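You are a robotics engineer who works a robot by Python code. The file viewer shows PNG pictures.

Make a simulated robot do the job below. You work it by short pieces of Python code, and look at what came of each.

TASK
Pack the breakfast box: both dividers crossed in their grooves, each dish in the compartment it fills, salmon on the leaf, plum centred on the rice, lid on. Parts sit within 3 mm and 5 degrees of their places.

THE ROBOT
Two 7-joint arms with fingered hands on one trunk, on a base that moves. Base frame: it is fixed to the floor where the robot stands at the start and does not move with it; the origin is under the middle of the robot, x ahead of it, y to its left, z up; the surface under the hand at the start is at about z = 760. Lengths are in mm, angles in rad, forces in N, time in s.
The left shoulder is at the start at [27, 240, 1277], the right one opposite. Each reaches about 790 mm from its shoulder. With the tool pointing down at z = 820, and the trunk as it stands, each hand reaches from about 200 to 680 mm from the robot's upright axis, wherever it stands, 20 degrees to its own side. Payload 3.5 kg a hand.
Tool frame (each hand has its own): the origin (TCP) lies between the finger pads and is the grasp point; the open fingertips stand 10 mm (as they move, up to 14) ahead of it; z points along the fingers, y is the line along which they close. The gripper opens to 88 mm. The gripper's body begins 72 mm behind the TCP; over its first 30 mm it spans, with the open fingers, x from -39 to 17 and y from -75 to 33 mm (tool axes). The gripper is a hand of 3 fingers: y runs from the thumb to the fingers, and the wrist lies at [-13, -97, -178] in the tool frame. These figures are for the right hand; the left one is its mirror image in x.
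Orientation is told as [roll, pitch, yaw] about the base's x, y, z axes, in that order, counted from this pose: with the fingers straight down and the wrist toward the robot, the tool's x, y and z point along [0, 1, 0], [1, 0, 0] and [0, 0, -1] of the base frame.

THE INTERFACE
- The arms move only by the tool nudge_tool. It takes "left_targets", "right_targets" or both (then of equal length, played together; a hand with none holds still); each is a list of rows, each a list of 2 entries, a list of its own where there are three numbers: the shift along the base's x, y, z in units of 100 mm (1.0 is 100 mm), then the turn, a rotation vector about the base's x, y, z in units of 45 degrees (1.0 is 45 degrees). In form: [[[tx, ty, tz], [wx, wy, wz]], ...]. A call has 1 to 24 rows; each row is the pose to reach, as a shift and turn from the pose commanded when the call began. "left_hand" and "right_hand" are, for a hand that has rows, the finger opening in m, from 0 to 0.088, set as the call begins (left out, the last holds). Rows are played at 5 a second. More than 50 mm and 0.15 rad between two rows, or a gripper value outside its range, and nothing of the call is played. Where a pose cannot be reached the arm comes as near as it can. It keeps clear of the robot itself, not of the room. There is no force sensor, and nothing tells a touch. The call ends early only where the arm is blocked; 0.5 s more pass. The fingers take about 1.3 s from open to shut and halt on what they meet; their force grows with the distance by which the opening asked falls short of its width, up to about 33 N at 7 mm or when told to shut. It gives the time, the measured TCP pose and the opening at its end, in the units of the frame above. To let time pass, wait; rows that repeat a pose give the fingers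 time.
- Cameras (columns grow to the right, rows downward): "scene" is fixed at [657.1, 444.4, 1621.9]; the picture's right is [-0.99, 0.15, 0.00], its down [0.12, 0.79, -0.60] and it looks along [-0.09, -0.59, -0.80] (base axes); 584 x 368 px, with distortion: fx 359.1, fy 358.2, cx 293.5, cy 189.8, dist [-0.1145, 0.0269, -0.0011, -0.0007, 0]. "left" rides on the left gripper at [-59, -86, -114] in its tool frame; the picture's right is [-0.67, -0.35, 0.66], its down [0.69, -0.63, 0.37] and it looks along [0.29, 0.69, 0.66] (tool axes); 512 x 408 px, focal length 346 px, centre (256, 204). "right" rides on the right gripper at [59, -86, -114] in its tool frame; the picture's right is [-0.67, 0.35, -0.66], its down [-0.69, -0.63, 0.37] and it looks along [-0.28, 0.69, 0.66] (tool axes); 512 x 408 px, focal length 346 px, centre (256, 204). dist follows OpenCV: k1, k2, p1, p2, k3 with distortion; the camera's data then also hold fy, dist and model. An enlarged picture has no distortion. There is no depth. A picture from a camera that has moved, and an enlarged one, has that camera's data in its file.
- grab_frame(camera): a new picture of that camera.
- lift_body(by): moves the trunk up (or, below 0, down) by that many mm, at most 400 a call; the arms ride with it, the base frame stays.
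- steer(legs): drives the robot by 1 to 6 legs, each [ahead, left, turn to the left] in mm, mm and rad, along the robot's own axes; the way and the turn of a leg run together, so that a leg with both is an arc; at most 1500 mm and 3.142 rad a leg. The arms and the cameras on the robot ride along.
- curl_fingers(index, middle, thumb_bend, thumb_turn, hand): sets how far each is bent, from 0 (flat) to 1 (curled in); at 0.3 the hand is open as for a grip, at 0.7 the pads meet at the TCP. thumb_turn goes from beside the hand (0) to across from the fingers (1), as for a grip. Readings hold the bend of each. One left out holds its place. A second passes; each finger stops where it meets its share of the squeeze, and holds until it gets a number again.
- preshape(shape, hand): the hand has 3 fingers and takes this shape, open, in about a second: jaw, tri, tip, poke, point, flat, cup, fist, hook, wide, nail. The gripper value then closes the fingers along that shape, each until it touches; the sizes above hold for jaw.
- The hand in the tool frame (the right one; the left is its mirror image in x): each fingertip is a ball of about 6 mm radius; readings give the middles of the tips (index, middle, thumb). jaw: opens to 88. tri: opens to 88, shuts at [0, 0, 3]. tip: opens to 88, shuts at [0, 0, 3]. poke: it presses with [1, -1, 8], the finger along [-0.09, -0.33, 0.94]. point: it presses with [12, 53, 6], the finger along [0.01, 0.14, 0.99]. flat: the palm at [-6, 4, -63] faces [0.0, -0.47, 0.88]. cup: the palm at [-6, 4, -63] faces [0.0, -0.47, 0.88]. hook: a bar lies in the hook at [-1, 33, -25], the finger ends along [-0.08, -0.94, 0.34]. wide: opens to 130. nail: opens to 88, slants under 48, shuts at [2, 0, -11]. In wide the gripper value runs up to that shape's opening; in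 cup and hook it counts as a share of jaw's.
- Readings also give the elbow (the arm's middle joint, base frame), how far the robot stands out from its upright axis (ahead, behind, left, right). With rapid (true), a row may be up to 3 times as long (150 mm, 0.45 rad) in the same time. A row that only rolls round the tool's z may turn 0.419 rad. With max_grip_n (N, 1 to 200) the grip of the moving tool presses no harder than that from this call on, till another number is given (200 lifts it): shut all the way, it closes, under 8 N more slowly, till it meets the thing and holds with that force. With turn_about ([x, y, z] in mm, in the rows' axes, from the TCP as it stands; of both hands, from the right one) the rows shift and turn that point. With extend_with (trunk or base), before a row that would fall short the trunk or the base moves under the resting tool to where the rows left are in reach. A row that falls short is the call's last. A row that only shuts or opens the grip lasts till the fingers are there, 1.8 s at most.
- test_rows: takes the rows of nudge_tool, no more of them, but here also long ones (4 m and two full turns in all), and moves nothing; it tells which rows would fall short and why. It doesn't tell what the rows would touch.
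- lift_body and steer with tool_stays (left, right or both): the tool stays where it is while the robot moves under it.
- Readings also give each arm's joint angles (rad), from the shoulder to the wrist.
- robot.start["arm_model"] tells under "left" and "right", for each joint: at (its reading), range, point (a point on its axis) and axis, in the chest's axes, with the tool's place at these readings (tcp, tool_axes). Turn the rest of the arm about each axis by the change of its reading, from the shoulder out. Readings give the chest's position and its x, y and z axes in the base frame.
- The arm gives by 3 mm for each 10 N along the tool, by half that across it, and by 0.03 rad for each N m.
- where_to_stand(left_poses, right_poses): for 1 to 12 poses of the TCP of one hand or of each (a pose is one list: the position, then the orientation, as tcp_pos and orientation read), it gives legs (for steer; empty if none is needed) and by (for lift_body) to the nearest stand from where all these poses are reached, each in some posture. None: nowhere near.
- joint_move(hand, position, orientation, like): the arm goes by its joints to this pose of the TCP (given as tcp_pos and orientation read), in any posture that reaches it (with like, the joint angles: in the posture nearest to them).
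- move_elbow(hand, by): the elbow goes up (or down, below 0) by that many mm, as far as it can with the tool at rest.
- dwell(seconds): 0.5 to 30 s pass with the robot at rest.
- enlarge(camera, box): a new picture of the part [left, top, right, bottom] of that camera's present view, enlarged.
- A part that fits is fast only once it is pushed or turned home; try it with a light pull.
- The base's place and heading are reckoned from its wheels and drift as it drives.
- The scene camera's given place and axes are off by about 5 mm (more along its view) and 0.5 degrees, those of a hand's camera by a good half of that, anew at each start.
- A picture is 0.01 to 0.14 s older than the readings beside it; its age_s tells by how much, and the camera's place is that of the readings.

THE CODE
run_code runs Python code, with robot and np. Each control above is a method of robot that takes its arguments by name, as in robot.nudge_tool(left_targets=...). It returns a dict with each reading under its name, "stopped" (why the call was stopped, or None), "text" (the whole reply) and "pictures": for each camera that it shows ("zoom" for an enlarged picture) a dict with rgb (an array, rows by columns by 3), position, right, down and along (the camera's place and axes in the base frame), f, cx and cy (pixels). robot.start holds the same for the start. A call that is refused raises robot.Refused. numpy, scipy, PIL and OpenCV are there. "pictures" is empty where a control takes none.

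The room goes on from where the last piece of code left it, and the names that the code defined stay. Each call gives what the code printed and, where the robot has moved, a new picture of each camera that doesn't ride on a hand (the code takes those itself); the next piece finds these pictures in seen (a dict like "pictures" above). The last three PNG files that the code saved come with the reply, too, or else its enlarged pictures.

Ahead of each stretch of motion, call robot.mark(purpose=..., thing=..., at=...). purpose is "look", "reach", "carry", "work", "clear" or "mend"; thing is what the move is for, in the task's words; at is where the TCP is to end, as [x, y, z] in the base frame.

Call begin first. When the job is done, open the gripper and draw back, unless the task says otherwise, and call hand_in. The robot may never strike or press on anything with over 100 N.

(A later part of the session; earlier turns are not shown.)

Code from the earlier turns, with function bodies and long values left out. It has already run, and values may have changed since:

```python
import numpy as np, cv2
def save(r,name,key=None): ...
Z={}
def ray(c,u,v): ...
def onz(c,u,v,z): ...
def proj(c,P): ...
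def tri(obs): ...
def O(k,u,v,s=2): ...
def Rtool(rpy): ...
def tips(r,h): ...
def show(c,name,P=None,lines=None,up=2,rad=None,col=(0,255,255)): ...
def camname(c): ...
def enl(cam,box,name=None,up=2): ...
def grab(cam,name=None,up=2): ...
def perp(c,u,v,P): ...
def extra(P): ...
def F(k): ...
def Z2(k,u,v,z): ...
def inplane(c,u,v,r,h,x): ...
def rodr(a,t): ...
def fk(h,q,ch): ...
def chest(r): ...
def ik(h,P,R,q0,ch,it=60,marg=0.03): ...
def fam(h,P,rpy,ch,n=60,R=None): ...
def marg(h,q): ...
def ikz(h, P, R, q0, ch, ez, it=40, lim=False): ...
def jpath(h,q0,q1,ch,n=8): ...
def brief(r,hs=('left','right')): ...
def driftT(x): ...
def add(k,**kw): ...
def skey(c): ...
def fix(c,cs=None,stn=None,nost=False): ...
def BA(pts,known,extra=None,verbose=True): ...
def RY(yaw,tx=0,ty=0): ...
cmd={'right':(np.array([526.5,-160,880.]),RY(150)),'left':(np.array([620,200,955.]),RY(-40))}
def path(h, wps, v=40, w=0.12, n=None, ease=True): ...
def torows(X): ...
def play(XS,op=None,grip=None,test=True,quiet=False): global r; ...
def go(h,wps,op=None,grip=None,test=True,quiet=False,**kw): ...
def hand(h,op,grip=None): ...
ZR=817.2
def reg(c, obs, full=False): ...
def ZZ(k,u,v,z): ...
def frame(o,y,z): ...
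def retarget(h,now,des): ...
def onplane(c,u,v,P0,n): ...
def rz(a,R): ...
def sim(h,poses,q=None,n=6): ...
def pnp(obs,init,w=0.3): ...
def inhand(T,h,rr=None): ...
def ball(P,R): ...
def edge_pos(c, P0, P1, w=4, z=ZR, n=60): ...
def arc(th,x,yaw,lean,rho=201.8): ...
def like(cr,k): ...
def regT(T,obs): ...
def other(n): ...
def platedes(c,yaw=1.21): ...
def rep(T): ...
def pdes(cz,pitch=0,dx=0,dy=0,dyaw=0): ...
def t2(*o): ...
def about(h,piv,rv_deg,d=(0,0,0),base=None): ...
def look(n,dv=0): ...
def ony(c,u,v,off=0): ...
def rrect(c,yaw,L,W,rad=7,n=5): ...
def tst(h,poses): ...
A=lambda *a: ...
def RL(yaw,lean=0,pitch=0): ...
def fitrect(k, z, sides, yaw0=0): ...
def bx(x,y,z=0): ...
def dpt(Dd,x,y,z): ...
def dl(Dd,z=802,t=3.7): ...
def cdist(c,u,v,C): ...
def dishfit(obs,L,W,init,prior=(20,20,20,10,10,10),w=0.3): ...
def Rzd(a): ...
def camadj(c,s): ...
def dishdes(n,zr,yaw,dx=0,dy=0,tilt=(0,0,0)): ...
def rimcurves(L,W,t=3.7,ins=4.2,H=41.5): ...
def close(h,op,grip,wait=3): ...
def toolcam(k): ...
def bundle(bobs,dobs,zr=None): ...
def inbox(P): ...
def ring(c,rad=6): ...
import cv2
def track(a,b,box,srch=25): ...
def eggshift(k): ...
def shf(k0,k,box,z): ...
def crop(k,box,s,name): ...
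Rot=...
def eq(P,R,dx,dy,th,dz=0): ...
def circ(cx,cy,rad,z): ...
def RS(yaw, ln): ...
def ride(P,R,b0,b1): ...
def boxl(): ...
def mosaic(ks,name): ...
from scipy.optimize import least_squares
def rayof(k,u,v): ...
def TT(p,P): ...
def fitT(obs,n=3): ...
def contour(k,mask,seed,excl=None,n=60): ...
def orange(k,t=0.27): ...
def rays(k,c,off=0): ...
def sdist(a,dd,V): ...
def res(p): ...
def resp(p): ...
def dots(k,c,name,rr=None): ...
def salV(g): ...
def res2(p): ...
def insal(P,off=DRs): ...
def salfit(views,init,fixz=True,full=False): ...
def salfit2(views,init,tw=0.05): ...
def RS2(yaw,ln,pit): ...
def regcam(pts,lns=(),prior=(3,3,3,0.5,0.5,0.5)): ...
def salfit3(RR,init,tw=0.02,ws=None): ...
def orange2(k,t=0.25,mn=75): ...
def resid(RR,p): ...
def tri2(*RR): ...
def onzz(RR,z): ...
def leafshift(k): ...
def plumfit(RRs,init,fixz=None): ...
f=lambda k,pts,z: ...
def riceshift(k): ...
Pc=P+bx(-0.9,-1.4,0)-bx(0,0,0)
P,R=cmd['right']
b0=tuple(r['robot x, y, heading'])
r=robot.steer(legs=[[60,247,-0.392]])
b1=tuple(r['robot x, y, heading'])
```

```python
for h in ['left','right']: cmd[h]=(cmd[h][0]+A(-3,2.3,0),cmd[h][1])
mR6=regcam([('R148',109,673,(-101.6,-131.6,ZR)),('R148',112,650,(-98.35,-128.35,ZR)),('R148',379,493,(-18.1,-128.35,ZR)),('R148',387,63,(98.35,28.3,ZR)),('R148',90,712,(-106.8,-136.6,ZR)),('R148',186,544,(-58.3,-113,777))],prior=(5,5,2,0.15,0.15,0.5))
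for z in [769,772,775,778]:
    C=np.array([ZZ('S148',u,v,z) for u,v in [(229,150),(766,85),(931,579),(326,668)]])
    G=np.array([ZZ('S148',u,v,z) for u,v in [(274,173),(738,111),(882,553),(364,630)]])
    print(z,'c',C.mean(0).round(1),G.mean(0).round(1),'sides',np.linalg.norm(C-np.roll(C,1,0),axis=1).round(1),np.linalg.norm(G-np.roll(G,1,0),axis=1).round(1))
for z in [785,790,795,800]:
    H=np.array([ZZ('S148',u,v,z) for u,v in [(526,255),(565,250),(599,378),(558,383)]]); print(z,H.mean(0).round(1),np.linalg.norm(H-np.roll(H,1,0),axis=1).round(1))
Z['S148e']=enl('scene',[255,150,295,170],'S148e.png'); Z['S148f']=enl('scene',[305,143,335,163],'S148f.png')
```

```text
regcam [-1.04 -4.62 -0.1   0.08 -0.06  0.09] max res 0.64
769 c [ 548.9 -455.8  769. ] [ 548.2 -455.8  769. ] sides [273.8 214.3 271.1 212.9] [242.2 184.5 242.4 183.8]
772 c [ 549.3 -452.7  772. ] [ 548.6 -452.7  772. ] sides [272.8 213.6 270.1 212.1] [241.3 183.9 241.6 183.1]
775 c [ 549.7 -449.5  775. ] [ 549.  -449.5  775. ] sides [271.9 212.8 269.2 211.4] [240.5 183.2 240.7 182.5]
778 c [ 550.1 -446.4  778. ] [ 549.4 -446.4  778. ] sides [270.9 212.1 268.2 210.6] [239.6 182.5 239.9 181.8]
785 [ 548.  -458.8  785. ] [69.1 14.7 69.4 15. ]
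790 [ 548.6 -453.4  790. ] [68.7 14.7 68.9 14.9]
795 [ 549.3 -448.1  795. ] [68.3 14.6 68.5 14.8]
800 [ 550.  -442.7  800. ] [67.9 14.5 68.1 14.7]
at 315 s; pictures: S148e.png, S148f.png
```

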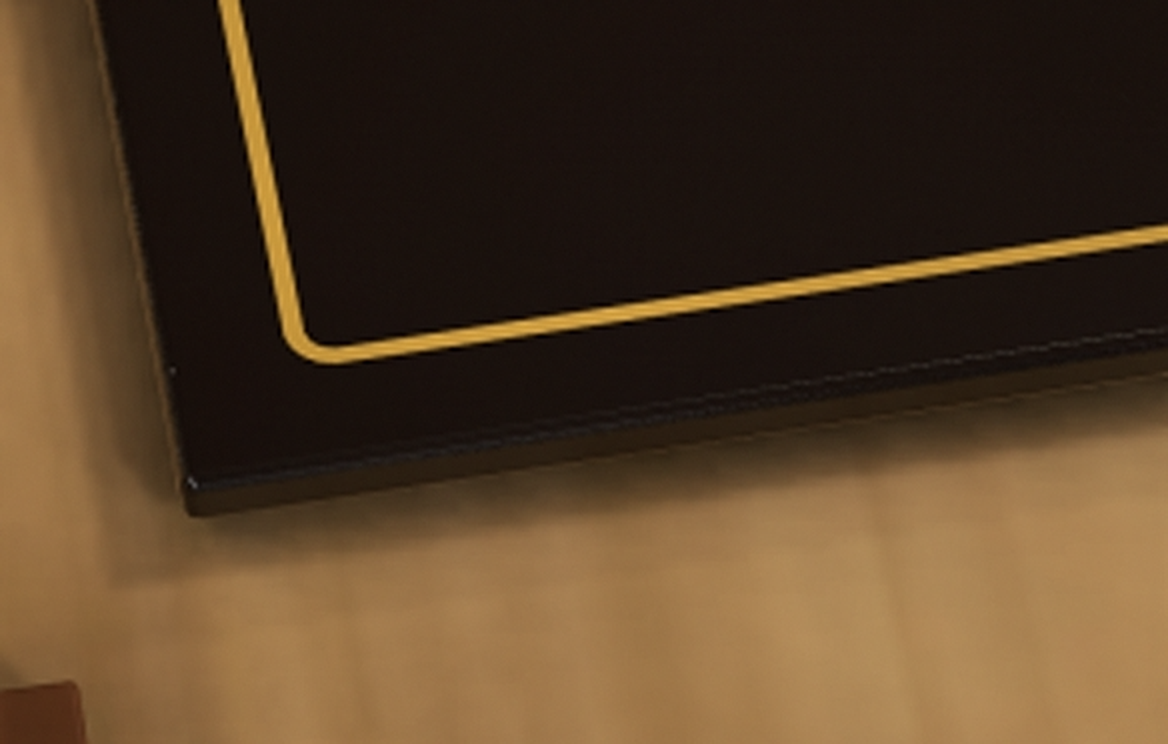

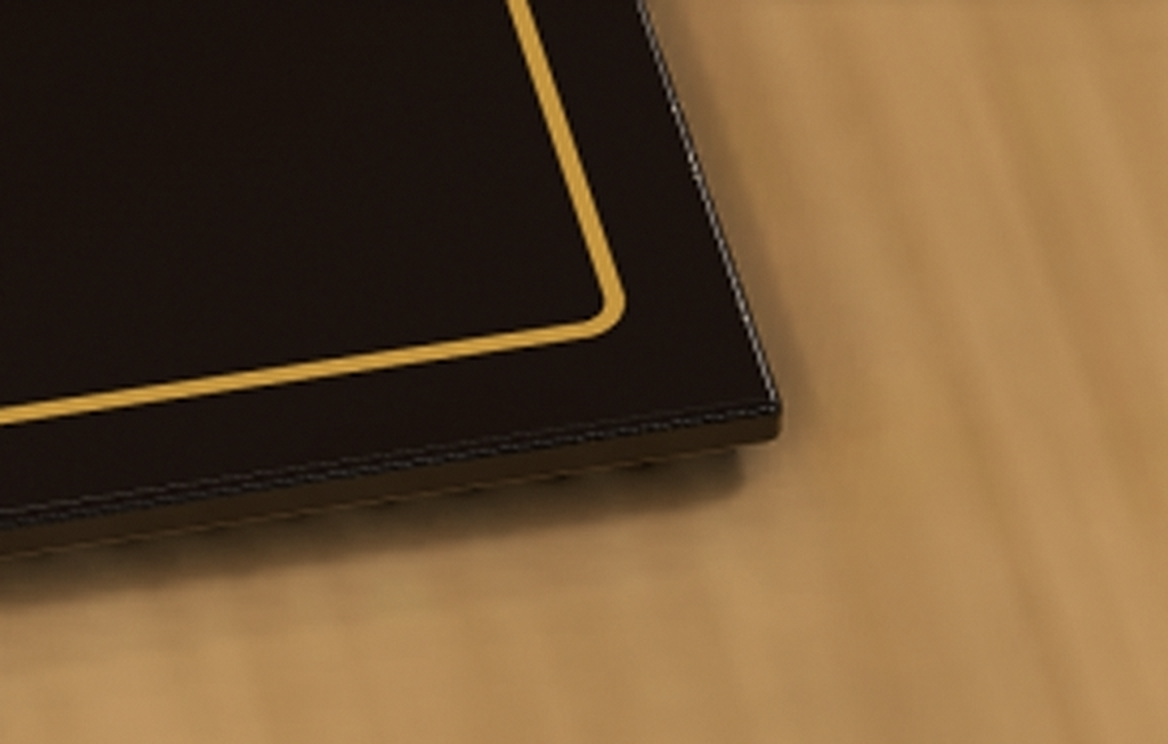

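```python
Rl=RY(2.2)
Ph=A(549.6,-449.5,828)
sim('right',[(Ph,Rl),(Ph-A(0,0,44),Rl),(A(784,-130,865),RY(1.3)),(A(784,-130,832),RY(1.3))])
robot.mark(purpose='reach',thing='lid',at=[549.6,-449.5,784])
r=go('right',[(A(590,-412,862),RY(7),40),(Ph,Rl,25)],op=42)
Z['R149']=grab('right','R149.png'); Z['S149']=enl('scene',[243,92,335,172],'S149.png')
```

```text
right [ 550. -450.  828.] q [ 1.    1.77 -1.47  2.17  0.69 -0.61  1.49] e 0.0 elbow [ 268. -589. 1188.] minz 1149 marg 0.34
right [ 550. -450.  784.] q [ 0.9   1.66 -1.47  2.09  0.5  -0.6   1.62] e 0.001 elbow [ 283. -589. 1158.] minz 1158 marg 0.43
right [ 784. -130.  865.] q [ 1.51  0.6  -1.4   1.26  1.24 -1.22  1.51] e 0.001 elbow [ 505. -359. 1104.] minz 1104 marg 1.0
right [ 784. -130.  832.] q [ 1.46  0.56 -1.42  1.21  1.17 -1.15  1.5 ] e 0.0 elbow [ 503. -352. 1085.] minz 1085 marg 0.97
t 317.9 stopped None ["right joints allow a turn about the tool's z of: [1.222, -0.175]"]
right [551.8, -447.9, 827.9] [ 0.3 -0.2  2.8] open 42.0 q [0.984, 1.765, -1.449, 2.171, 0.707, -0.609, 1.475] elbow [264.0, -590.9, 1184.7] tips [[5.2, 26.7, 3.5], [-8.6, 27.7, 3.3], [-0.5, -28.1, 2.3]]
chest [151.6, -62.1, 1134.7] [0.9876, -0.0021, -0.1572] [133.7, -61.6, -0.006]
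right cmd [ 549.6 -449.5  828. ] err [ 2.2  1.6 -0.1] [ 0.29 -0.16  0.61]
at 318 s; pictures: scene, R149.png, S149.png
```

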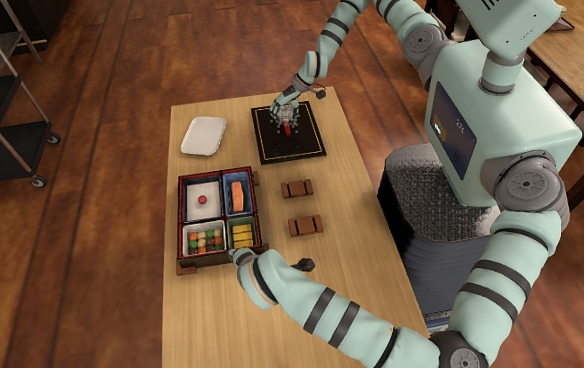

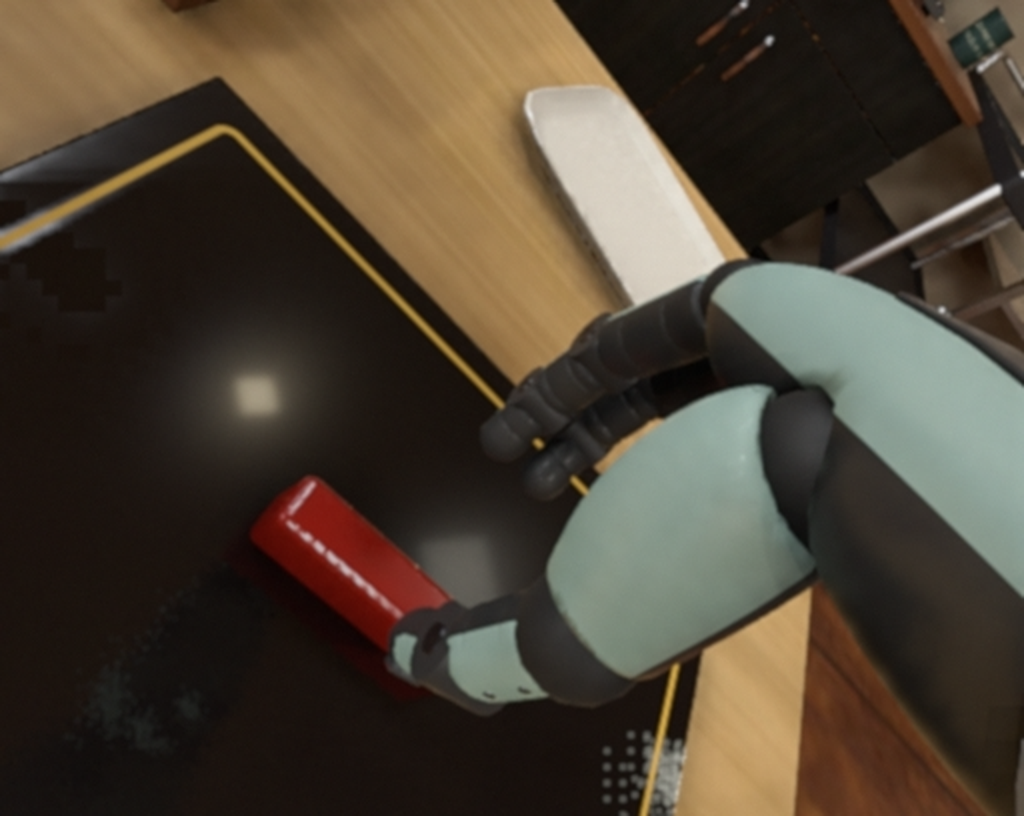

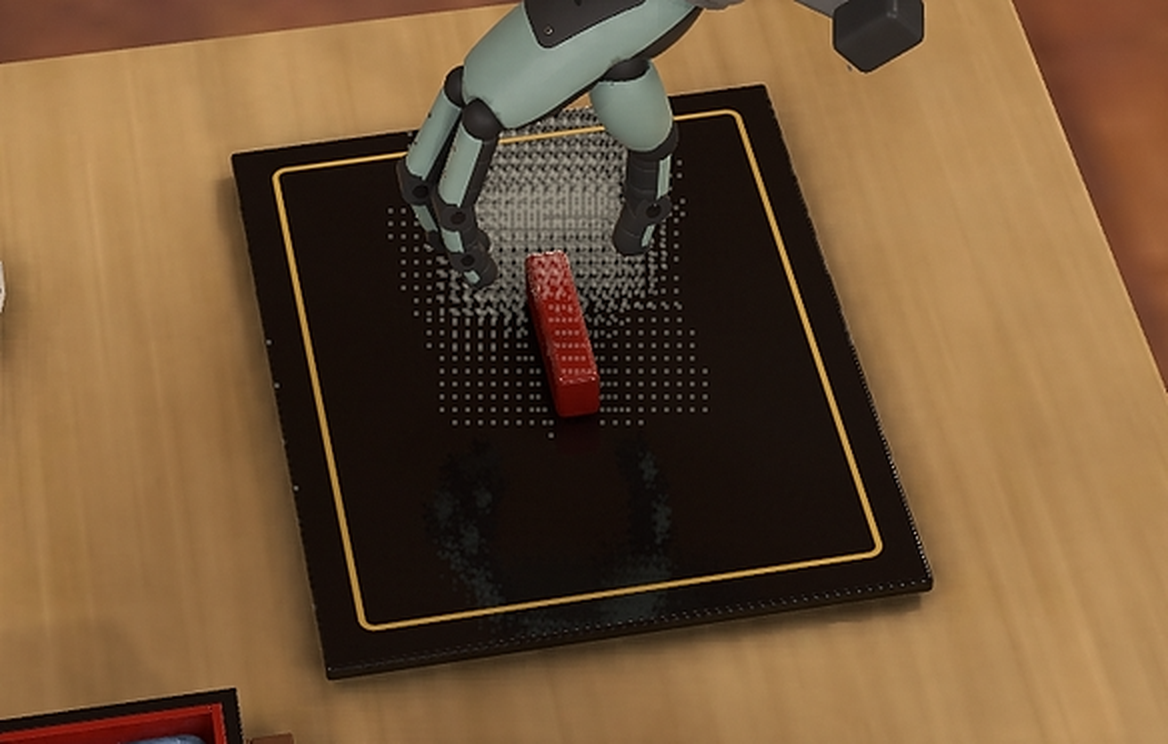

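```python
def gold(k,box=None,n=250,excl=None):
    a=Z[k]['rgb'].astype(float); R_,G_,B_=a[...,0],a[...,1],a[...,2]
    lum=a.mean(2); bg=cv2.medianBlur(lum.astype(np.uint8),21).astype(float)
    m=(R_>110)&(G_>0.66*R_)&(G_<0.9*R_)&(B_<0.55*R_)&(bg<55)
    ys,xs=np.nonzero(m); P=np.c_[xs*2+0.5,ys*2+0.5]
    if excl: P=P[~excl(P[:,0],P[:,1])]
    return P[np.random.default_rng(0).choice(len(P),min(n,len(P)),replace=False)]
def rrd(Q,a,b,rad=4):
    q=np.abs(Q[:,:2])-[a-rad,b-rad]; return np.linalg.norm(np.maximum(q,0),axis=1)+np.minimum(q.max(1),0)-rad
def lidloc(RR,o,Q):
    a,dd=RR; a=(a-o)@Q; dd=dd@Q; return a+dd*(-a[:,2]/dd[:,2])[:,None]
gS=gold('S149'); gR=gold('R149',excl=lambda u,v:(u>500)&(v<660)|(u<130)&(v<180))
RS_,RR_=rays('S149',gS),rays('R149',gR)
def f(p):
    Q=Rzd(p[3]); return np.r_[rrd(lidloc(RS_,p[:3],Q),p[4],p[5]),rrd(lidloc(RR_,p[:3]+[p[6],p[7],0],Q),p[4],p[5]),0.5*(p[6]-1),0.5*(p[7]-4)]
t=least_squares(f,[548.6,-453,772,2.2,92,121,1,4],loss='soft_l1',f_scale=1.0); print(t.x.round(2),np.median(np.abs(f(t.x))).round(2)); LP=t.x.copy()
Q=Rzd(LP[3]); off=A(LP[6],LP[7],0)
print('scene corners',lidloc(rays('S149',[(232,154),(766,85),(931,579),(326,668)]),LP[:3],Q).round(1)[:,:2].tolist())
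print('right corner/edges',lidloc(rays('R149',[(219,76),(5,171),(500,372),(700,660),(678,810)]),LP[:3]+off,Q).round(1)[:,:2].tolist())
for h in [16,18,20,22]:
    print(h,lidloc(rays('S149',[(526,255),(565,250),(599,378),(558,383)]),LP[:3]+[0,0,h],Q).round(1)[:,:2].tolist(), lidloc(rays('R149',[(312,476),(284,517),(445,596),(395,609)]),LP[:3]+off+[0,0,h],Q).round(1)[:,:2].tolist())
print('handle foot',lidloc(rays('R149',[(249,535),(385,650)]),LP[:3]+off,Q).round(1)[:,:2].tolist(), lidloc(rays('S149',[(560,417),(598,413)]),LP[:3],Q).round(1)[:,:2].tolist())
dots('R149',gR,'o1.png')
```

```text
[ 548.84 -454.3   770.89    2.19   91.68  121.01    0.05    4.65] 0.65
scene corners [[106.2, -134.6], [-106.8, -133.8], [-105.7, 136.7], [106.7, 136.1]]
right corner/edges [[104.8, 135.0], [25.2, 134.9], [103.6, 0.7], [71.0, -133.5], [15.0, -136.3]]
16 [[6.5, -37.1], [-8.2, -36.9], [-8.0, 32.3], [6.9, 31.9]] [[8.6, 33.8], [-4.6, 32.9], [8.0, -14.0], [-4.1, -3.4]]
18 [[6.8, -34.9], [-7.9, -34.7], [-7.6, 34.3], [7.3, 34.0]] [[7.4, 34.1], [-5.6, 33.2], [6.8, -13.1], [-5.2, -2.5]]
20 [[7.1, -32.6], [-7.5, -32.5], [-7.3, 36.4], [7.6, 36.0]] [[6.1, 34.5], [-6.6, 33.6], [5.6, -12.1], [-6.2, -1.7]]
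22 [[7.5, -30.4], [-7.1, -30.3], [-6.9, 38.4], [7.9, 38.1]] [[4.9, 34.8], [-7.7, 33.9], [4.4, -11.2], [-7.3, -0.9]]
handle foot [[-6.0, 34.1], [-6.6, -13.3]] [[6.7, 32.9], [-7.2, 33.6]]
at 318 s; pictures: o1.png
```

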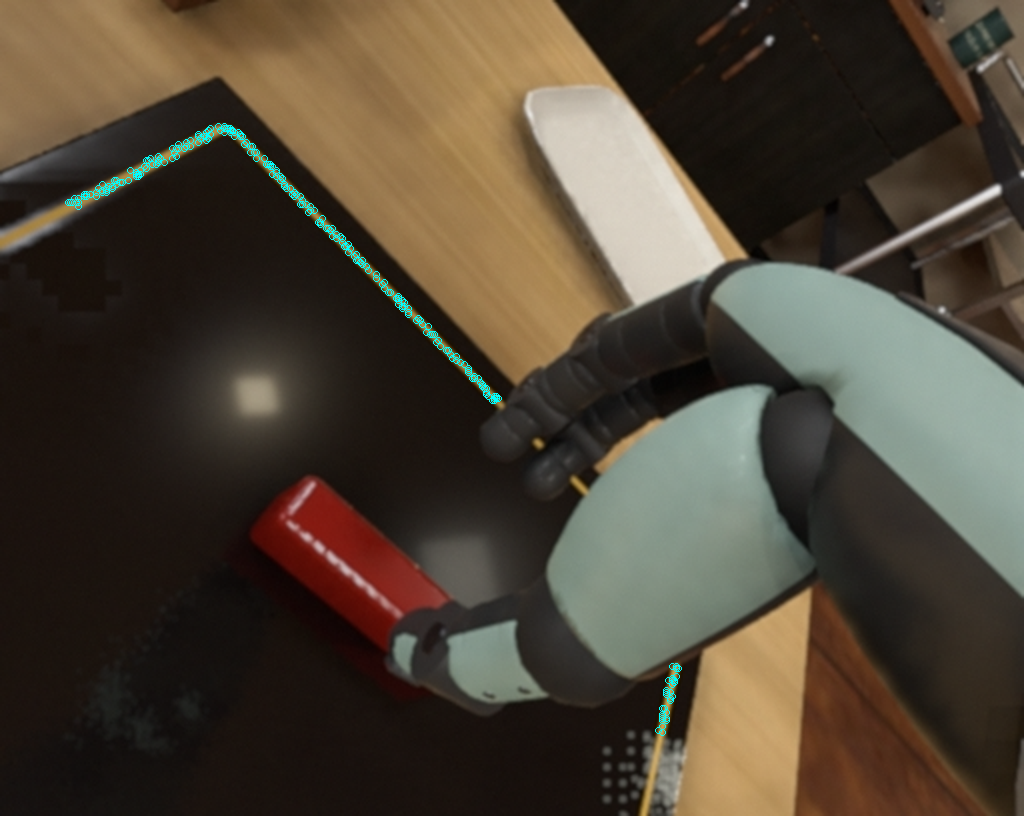

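```python
T=tips(r,'right'); print(np.round(T,1))
print('thumb seen',ZZ('S149',630,238,T[2][2]-2).round(1),'index seen',ZZ('S149',479,267,T[0][2]-2).round(1))
Pl=A(549.3,-451.2,783.6)
Rl2=Rzd(-0.5)@Rl
Pc=Pl-A(1.8,1.0,0)
r=go('right',[(Pc+A(0,0,20),Rl2,14),(Pc,Rl2,9)],grip=22)
T=tips(r,'right'); print(np.round(T,1))
Z['R150']=grab('right','R150.png'); Z['S150']=enl('scene',[268,110,308,146],'S150.png')
print([np.round(2*np.array(proj(F('S150'),t)),0) for t in T])
```

```text
[[ 578.2 -441.4  824.5]
 [ 579.9 -455.1  824.6]
 [ 523.8 -449.8  825.5]]
thumb seen [ 523.3 -453.2  823.5] index seen [ 578.4 -447.9  822.5]
t 319.0 stopped None ["right joints allow a turn about the tool's z of: [1.222, -0.349]"]
right [547.7, -451.2, 783.8] [ 0.4 -0.1  2.3] open 42.0 q [0.867, 1.669, -1.429, 2.094, 0.513, -0.6, 1.613] elbow [275.9, -591.0, 1157.8] tips [[5.2, 26.7, 3.5], [-8.6, 27.7, 3.3], [-0.5, -28.1, 2.3]]
chest [151.7, -62.2, 1134.7] [0.9876, -0.0021, -0.1572] [133.7, -61.6, -0.006]
right cmd [ 547.5 -452.2  783.6] err [0.2 1.  0.2] [ 0.4  -0.04  0.59]
[[ 574.2 -444.9  780.4]
 [ 575.7 -458.7  780.5]
 [ 519.6 -452.8  781.5]]
[array([[409., 420.]]), array([[389., 363.]]), array([[730., 345.]])]
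at 319 s; pictures: scene, R150.png, S150.png
```

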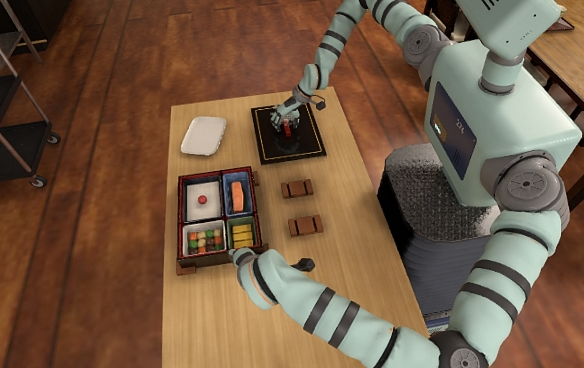

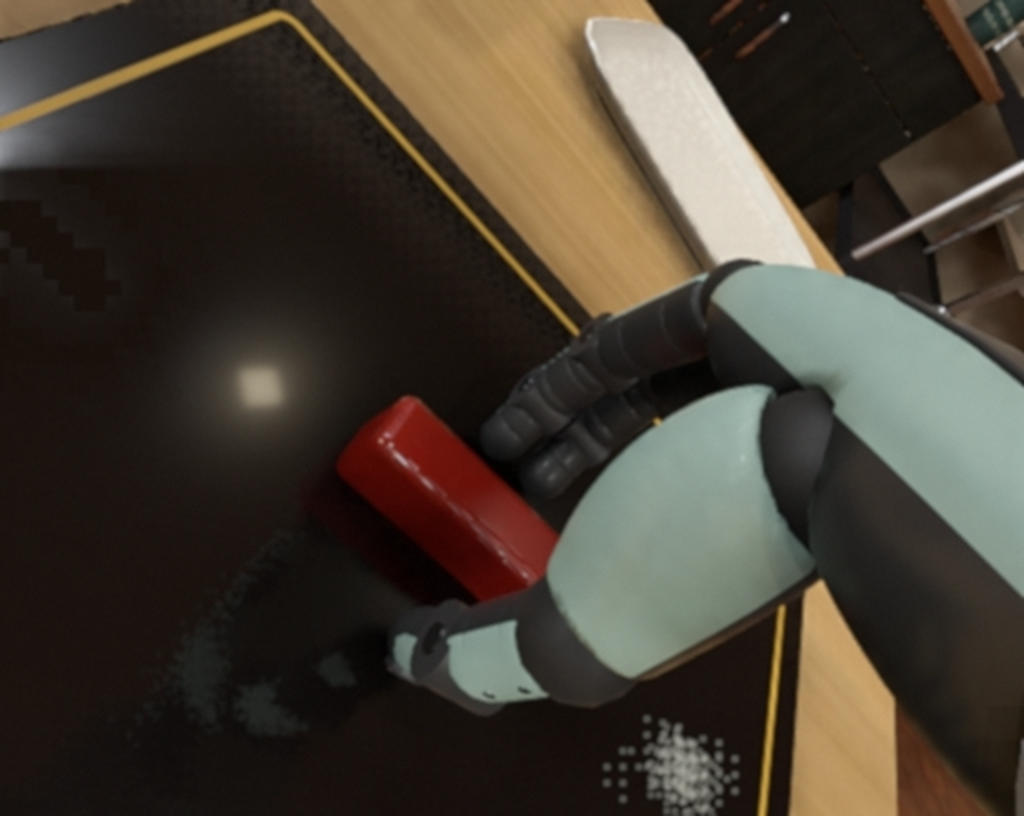

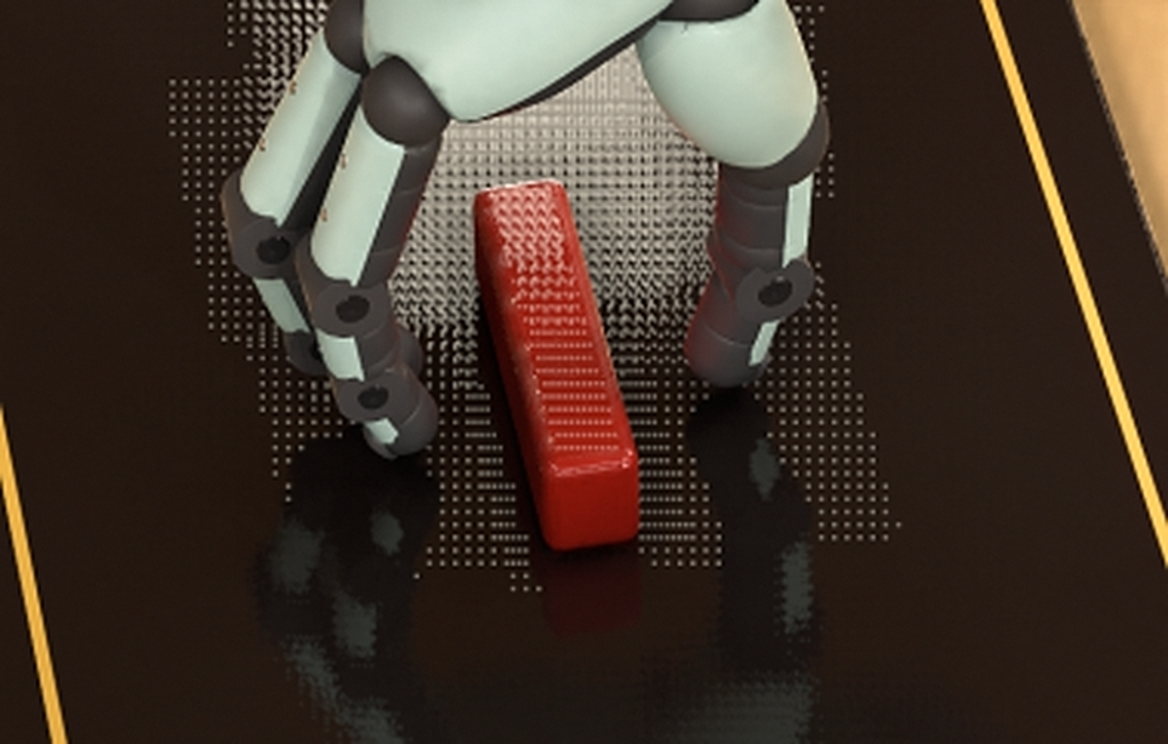

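```python
close('right',2,22,wait=7)
Z['R151']=grab('right','R151.png')
robot.mark(purpose='carry',thing='lid',at=[784,-128,836])
P,R=cmd['right']
r=go('right',[(P+A(0,0,16),R,5)])
Z['R152']=grab('right','R152.png'); Z['S152']=enl('scene',[243,92,335,172],'S152.png')
def lidfit(RRs,init):
    def f(p):
        Q=Rot.from_rotvec(np.radians([p[4],p[5],0])).as_matrix()@Rzd(p[3])
        return np.concatenate([rrd(lidloc(RR,p[:3],Q),LP[4],LP[5]) for RR in RRs])
    t=least_squares(f,np.r_[init,0,0][:6],loss='soft_l1',f_scale=1.0); print('lid',t.x.round(2),'res',np.median(np.abs(f(t.x))).round(2)); return t.x
gS=gold('S152'); gR=gold('R152',excl=lambda u,v:(u>560)&(v<600))
x=lidfit([rays('S152',gS),rays('R152',gR,off)],LP[:4]+[0,0,15,0])
```

```text
t 321.9 stopped None ["right joints allow a turn about the tool's z of: [1.222, -0.349]"]
right [547.8, -451.1, 783.7] [0.5 0.  2.3] open 10.1 q [0.867, 1.667, -1.429, 2.094, 0.511, -0.6, 1.611] elbow [275.9, -591.0, 1157.8] tips [[0.8, 10.9, 2.8], [-8.9, 10.7, 2.6], [-0.9, -12.1, 2.4]]
chest [151.7, -62.2, 1134.7] [0.9876, -0.0021, -0.1572] [133.7, -61.6, -0.006]
right cmd [ 547.5 -452.2  783.6] err [0.3 1.1 0.1] [0.46 0.02 0.65]
t 323.2 stopped None ["right joints allow a turn about the tool's z of: [1.222, -0.175]"]
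right [548.2, -450.6, 799.8] [0.5 0.  2.3] open 8.6 q [0.901, 1.707, -1.431, 2.122, 0.579, -0.599, 1.564] elbow [270.9, -591.4, 1168.4] tips [[5.3, 9.4, 2.6], [-10.0, 12.7, 4.0], [-6.2, -11.1, 2.5]]
chest [151.9, -62.4, 1134.7] [0.9875, -0.002, -0.1574] [133.7, -61.6, -0.006]
right cmd [ 547.5 -452.2  799.6] err [0.7 1.6 0.2] [0.46 0.02 0.65]
lid [ 549.22 -460.57  786.87   20.17   -1.56    4.56] res 0.94
at 323 s; pictures: scene, R151.png, R152.png, S152.png
```

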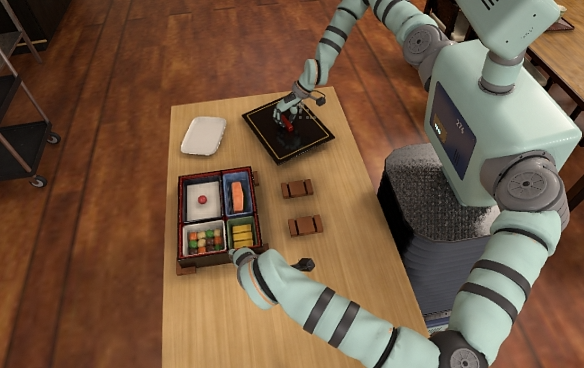

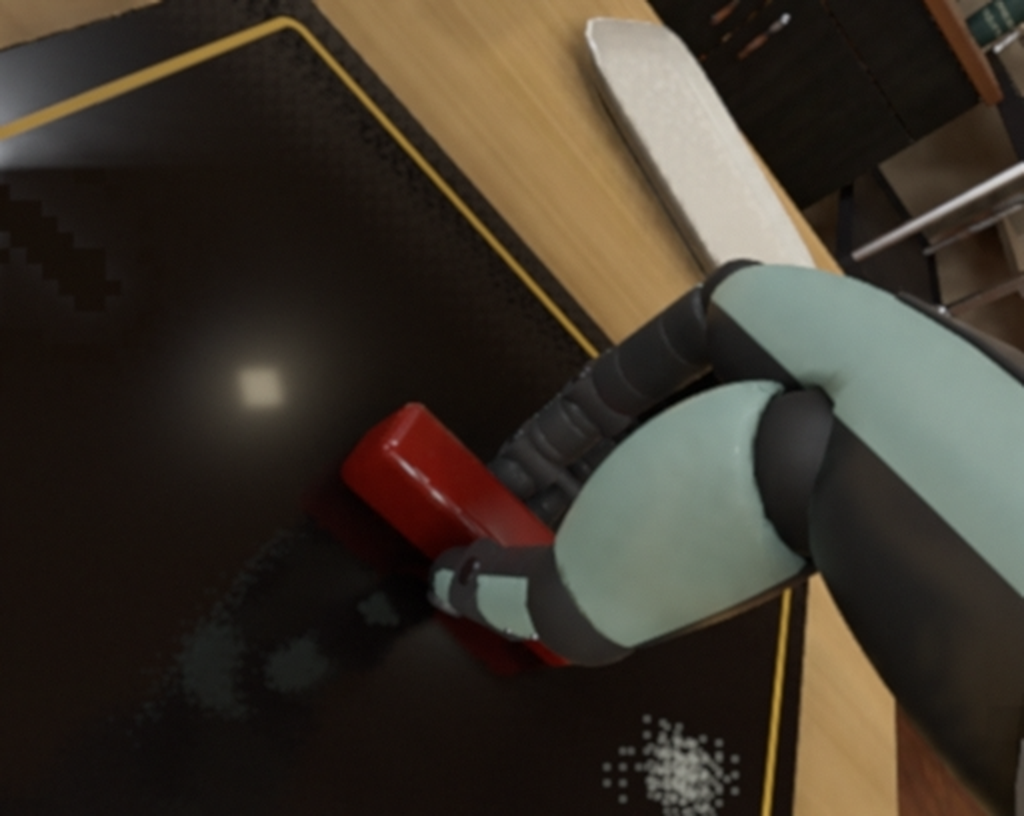

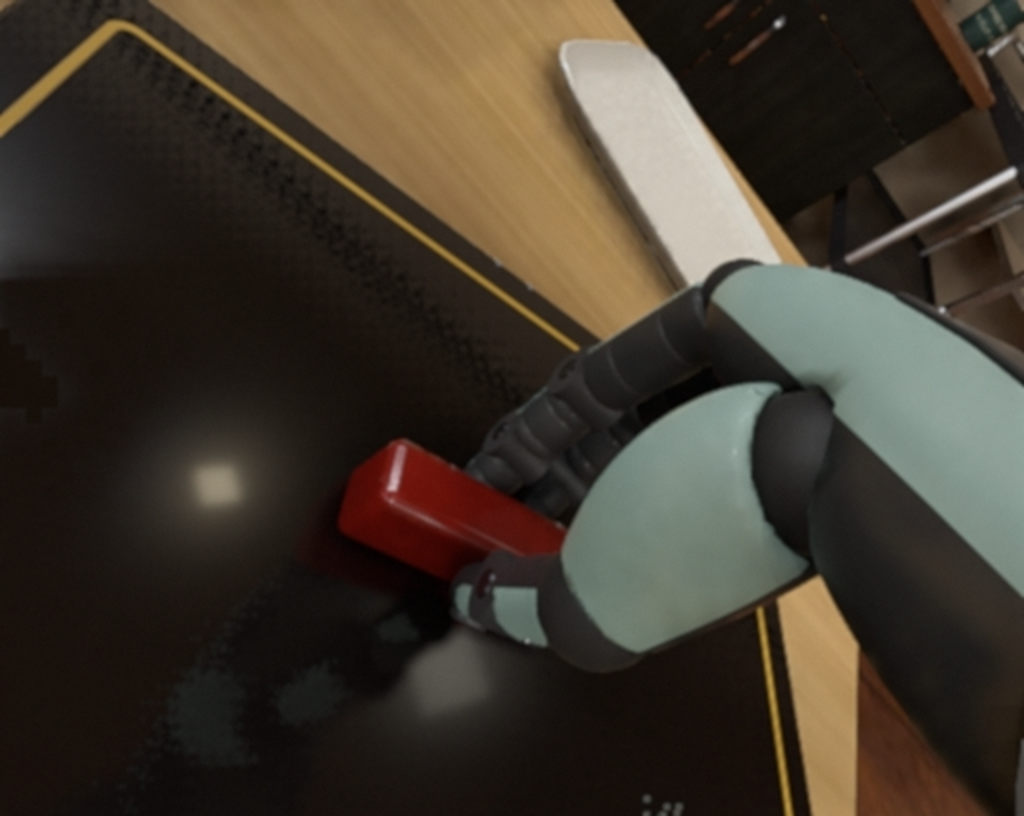

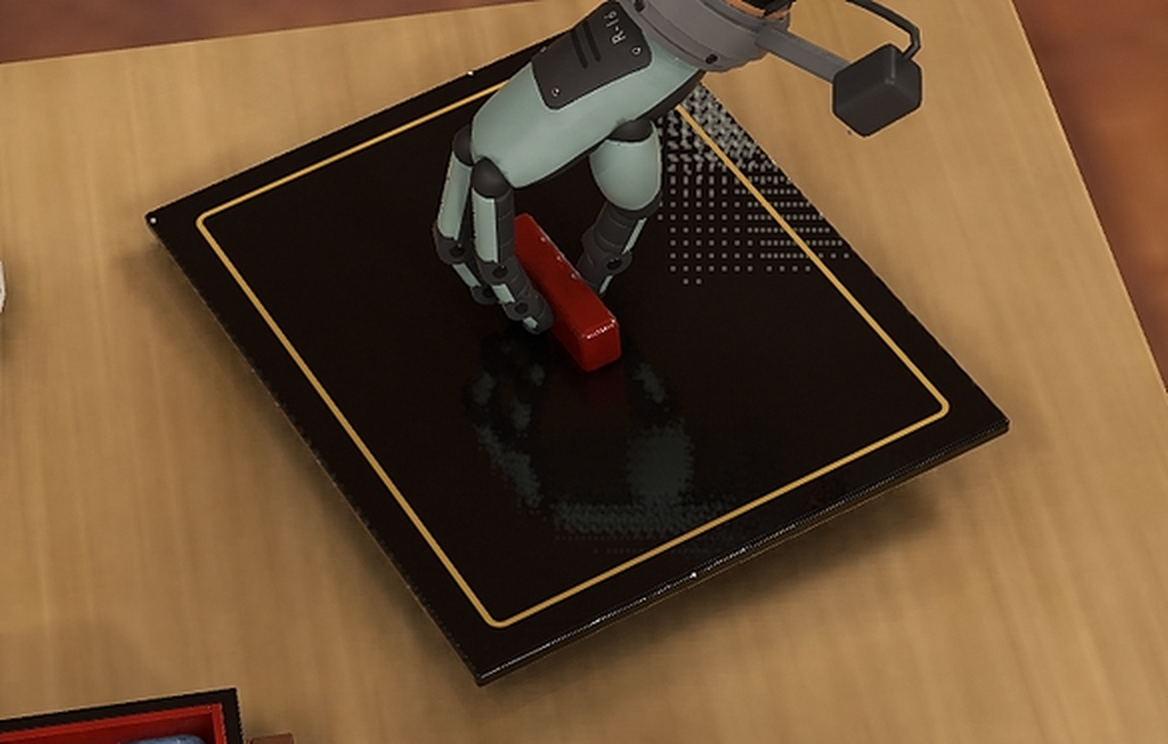

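```python
def lidQ(x): return Rot.from_rotvec(np.radians([x[4],x[5],0])).as_matrix()@Rzd(x[3])
def lidto(x,o,yaw,off):
    Qd=Rzd(yaw)@lidQ(x).T; P,R=cmd['right']
    return o+Qd@(P-off-x[:3])+off, Qd@R
offT=A(0,2.5,0)
Pn,Rn=lidto(x,A(552,-452,800),1.3,offT)
sim('right',[(Pn,Rn),(Pn+A(232,322,60),Rn),(Pn+A(232,322,22),Rn)])
r=go('right',[(Pn,Rn,3)],w=0.06)
Z['R153']=grab('right','R153.png'); Z['S153']=enl('scene',[243,88,335,172],'S153.png')
gS=gold('S153'); gR=gold('R153',excl=lambda u,v:(u>560)&(v<600))
x2=lidfit([rays('S153',gS),rays('R153',gR,off)],[552,-452,800,1.3])
print(track(Z['R152'],Z['R153'],(330,420,480,580)),track(Z['R152'],Z['R153'],(60,0,200,90)))
```

```text
right [ 551. -443.  813.] q [ 0.85  1.66 -1.35  2.24  0.57 -1.04  2.09] e 0.0 elbow [ 281. -592. 1154.] minz 1154 marg 0.27
right [ 783. -121.  873.] q [ 1.44  0.49 -1.26  1.25  1.12 -1.57  1.95] e 0.001 elbow [ 504. -335. 1078.] minz 1074 marg 0.89
right [ 783. -121.  835.] q [ 1.4   0.45 -1.29  1.19  1.04 -1.49  1.94] e 0.0 elbow [ 500. -328. 1059.] minz 1059 marg 0.85
t 324.8 stopped None ["right joints allow a turn about the tool's z of: [0.873, -0.698]"]
right [552.2, -443.6, 813.6] [  1.5  -5.  -16.7] open 8.2 q [0.871, 1.655, -1.382, 2.234, 0.536, -1.023, 2.098] elbow [278.3, -592.2, 1160.9] tips [[11.0, 8.9, 3.8], [-9.6, 11.5, 3.5], [1.1, -12.1, 2.2]]
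chest [151.0, -60.6, 1138.7] [0.9881, -0.0021, -0.1538] [133.7, -61.6, -0.006]
right cmd [ 551.2 -443.4  812.7] err [ 1.  -0.2  0.9] [-0.05 -0.38  0.56]
lid [ 553.28 -443.76  798.74  -11.55    3.66   -1.39] res 0.75
(np.int64(-50), np.int64(-50), np.float32(0.495997)) (np.float64(0.7862439155578613), np.float64(6.255514293909073), np.float32(0.47067082))
at 325 s; pictures: scene, R153.png, S153.png
```

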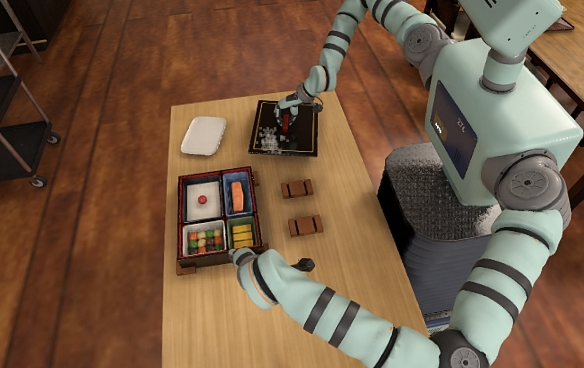

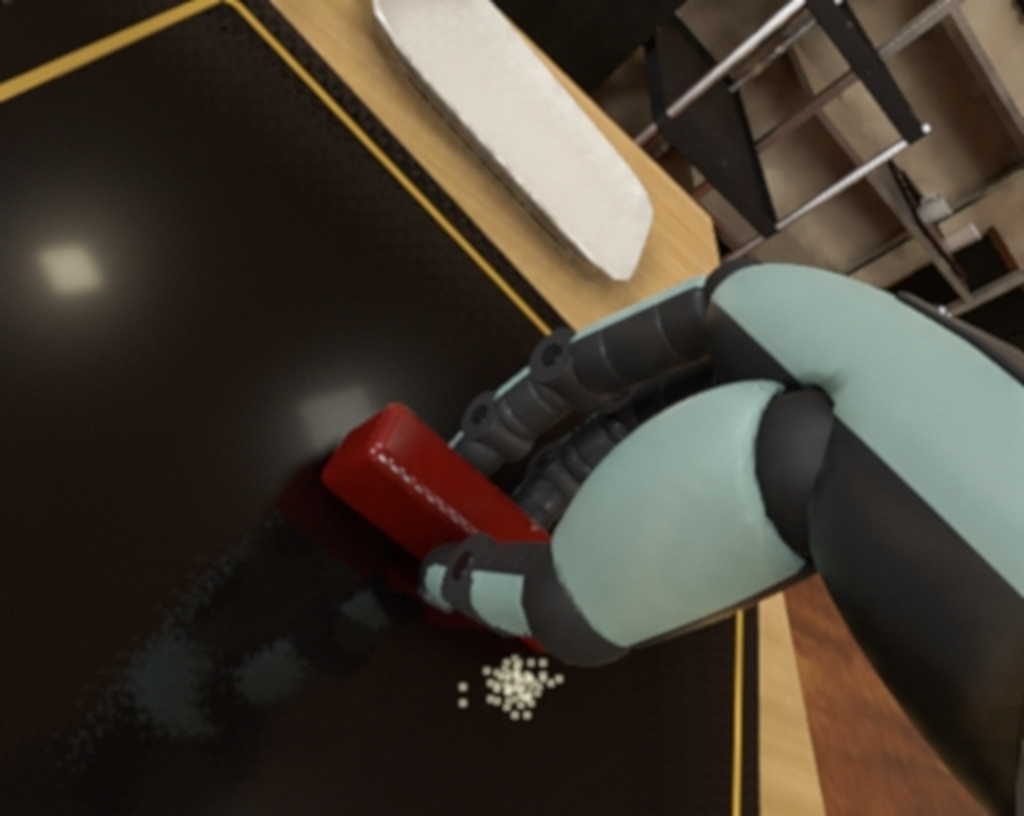

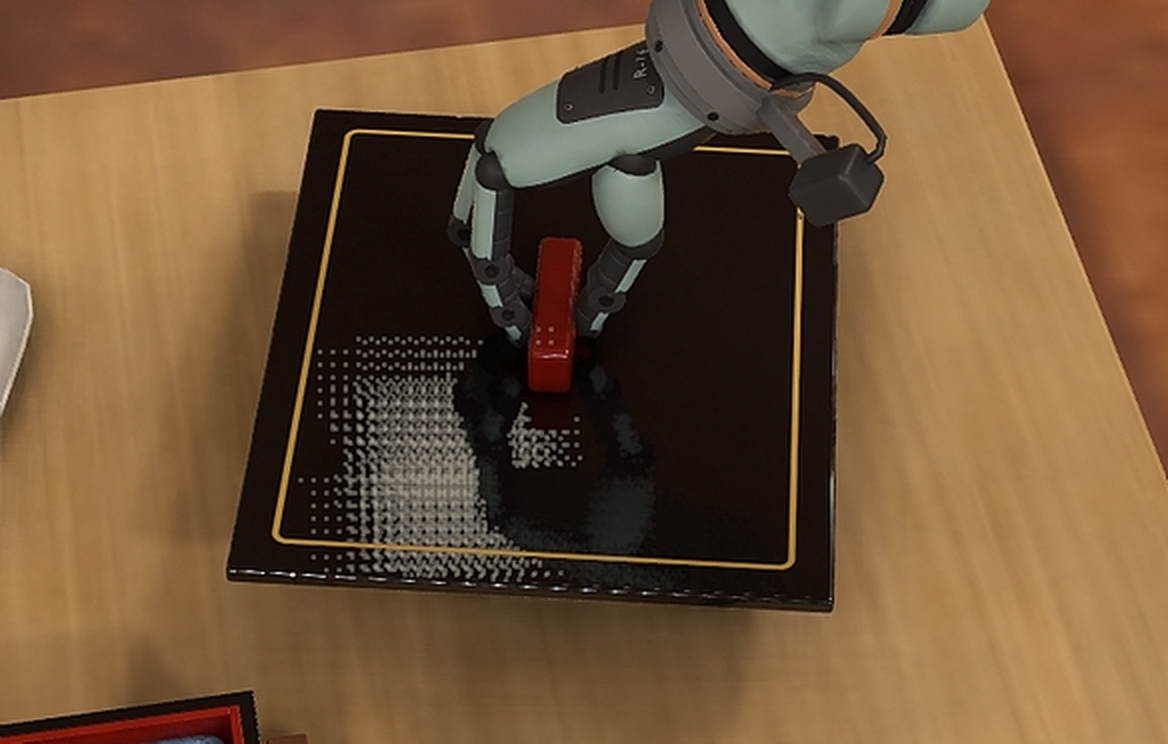

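```python
def inhand_lid(x,r,off):
    Pm=np.array(r['right_tcp_pos']); Rm=Rtool(r['right_orientation'])
    return (Rm.T@(x[:3]+off-Pm)).round(1), np.degrees(Rot.from_matrix(RY(0).T@Rm.T@lidQ(x)@RY(0)@RY(0)).as_rotvec()).round(1) if False else np.degrees(Rot.from_matrix(RY(0)@Rm.T@lidQ(x)).as_rotvec()).round(1)
print(inhand_lid(x2,r,offT))
Pn,Rn=lidto(x2,A(556,-444,796),1.3,offT)
r=go('right',[(Pn,Rn,1)],w=0.04,grip=12)
Z['R154']=grab('right','R154.png'); Z['S154']=enl('scene',[243,88,335,172],'S154.png')
gS=gold('S154'); gR=gold('R154',excl=lambda u,v:(u>560)&(v<600))
x3=lidfit([rays('S154',gS),rays('R154',gR,off)],[556,-444,796,1.3]); print(inhand_lid(x3,r,offT))
```

```text
(array([ 2.2, -0.9, 14.9]), array([2.6, 4.6, 4.9]))
t 326.3 stopped None ["right joints allow a turn about the tool's z of: [1.047, -0.524]"]
right [555.7, -441.8, 810.1] [-2.1 -4.5 -3.6] open 9.9 q [0.883, 1.667, -1.405, 2.194, 0.468, -0.838, 1.84] elbow [280.0, -590.7, 1159.6] tips [[4.1, 10.4, 4.1], [-9.6, 11.0, 3.1], [1.9, -12.4, 2.3]]
chest [151.1, -60.8, 1138.7] [0.9881, -0.0021, -0.1539] [133.7, -61.6, -0.006]
right cmd [ 554.6 -443.1  810.1] err [ 1.1  1.3 -0. ] [ 0.36 -0.2   0.54]
lid [ 555.71 -445.86  794.6   -12.56   -0.82   -0.58] res 0.69
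(array([-1. , -1.1, 15.5]), array([ 1. ,  4. , -8.9]))
at 326 s; pictures: scene, R154.png, S154.png
```

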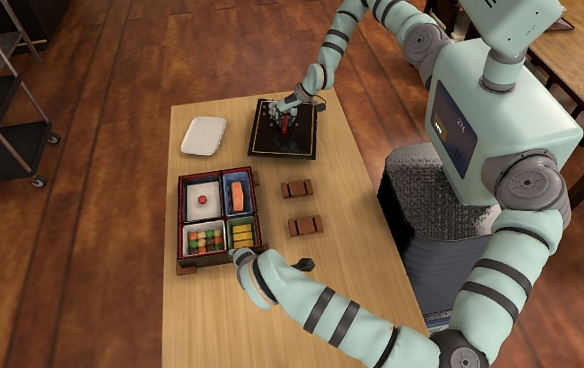

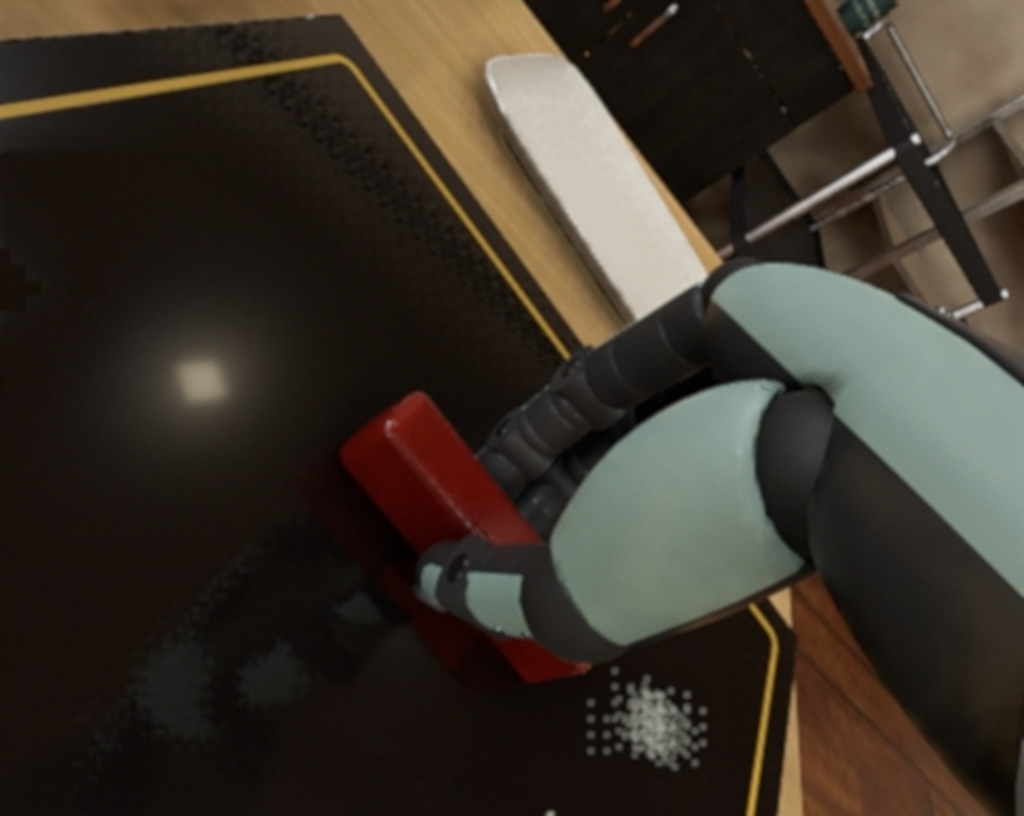

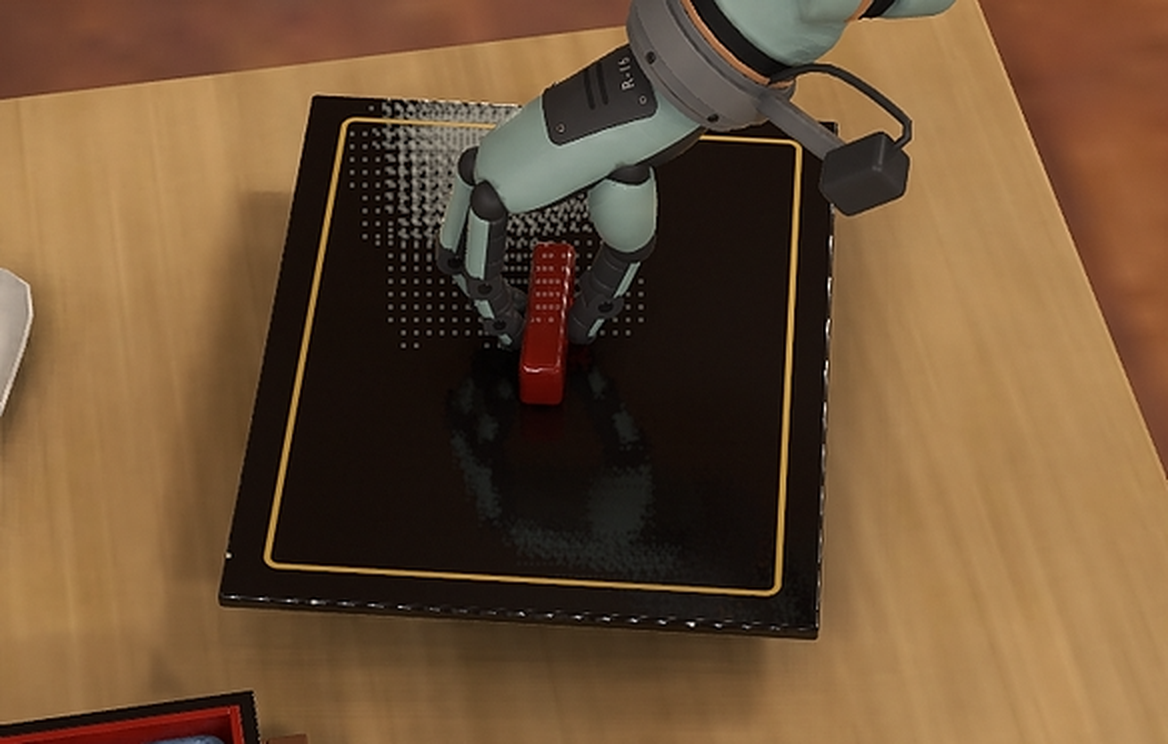

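```python
Pn,Rn=lidto(x3,A(560,-438,812),1.3,offT)
r=go('right',[(Pn,Rn,2.5)],w=0.03)
Z['R155']=grab('right','R155.png'); Z['S155']=enl('scene',[243,88,335,172],'S155.png')
gS=gold('S155'); gR=gold('R155',excl=lambda u,v:(u>560)&(v<590))
x4=lidfit([rays('S155',gS),rays('R155',gR,off)],[560,-438,812,1.3]); print(inhand_lid(x4,r,offT))
Z['L155']=grab('left','L155.png')
```

```text
t 328.6 stopped None ["right joints allow a turn about the tool's z of: [1.222, -0.175]"]
right [561.9, -434.8, 827.8] [-1.3 -4.  10.4] open 10.7 q [0.958, 1.73, -1.44, 2.157, 0.538, -0.539, 1.464] elbow [271.3, -592.3, 1179.8] tips [[5.9, 11.6, 3.1], [-10.1, 12.8, 2.8], [-1.2, -13.2, 2.0]]
chest [151.1, -60.7, 1138.7] [0.9881, -0.0021, -0.1539] [133.7, -61.6, -0.006]
right cmd [ 559.  -435.7  827.5] err [2.9 0.9 0.3] [ 0.43 -0.17  0.66]
lid [ 561.18 -439.5   812.74   12.28    1.63    0.64] res 0.65
(array([-1.7, -2.1, 15. ]), array([3.1, 4.2, 1.9]))
at 329 s; pictures: scene, R155.png, S155.png, L155.png
```

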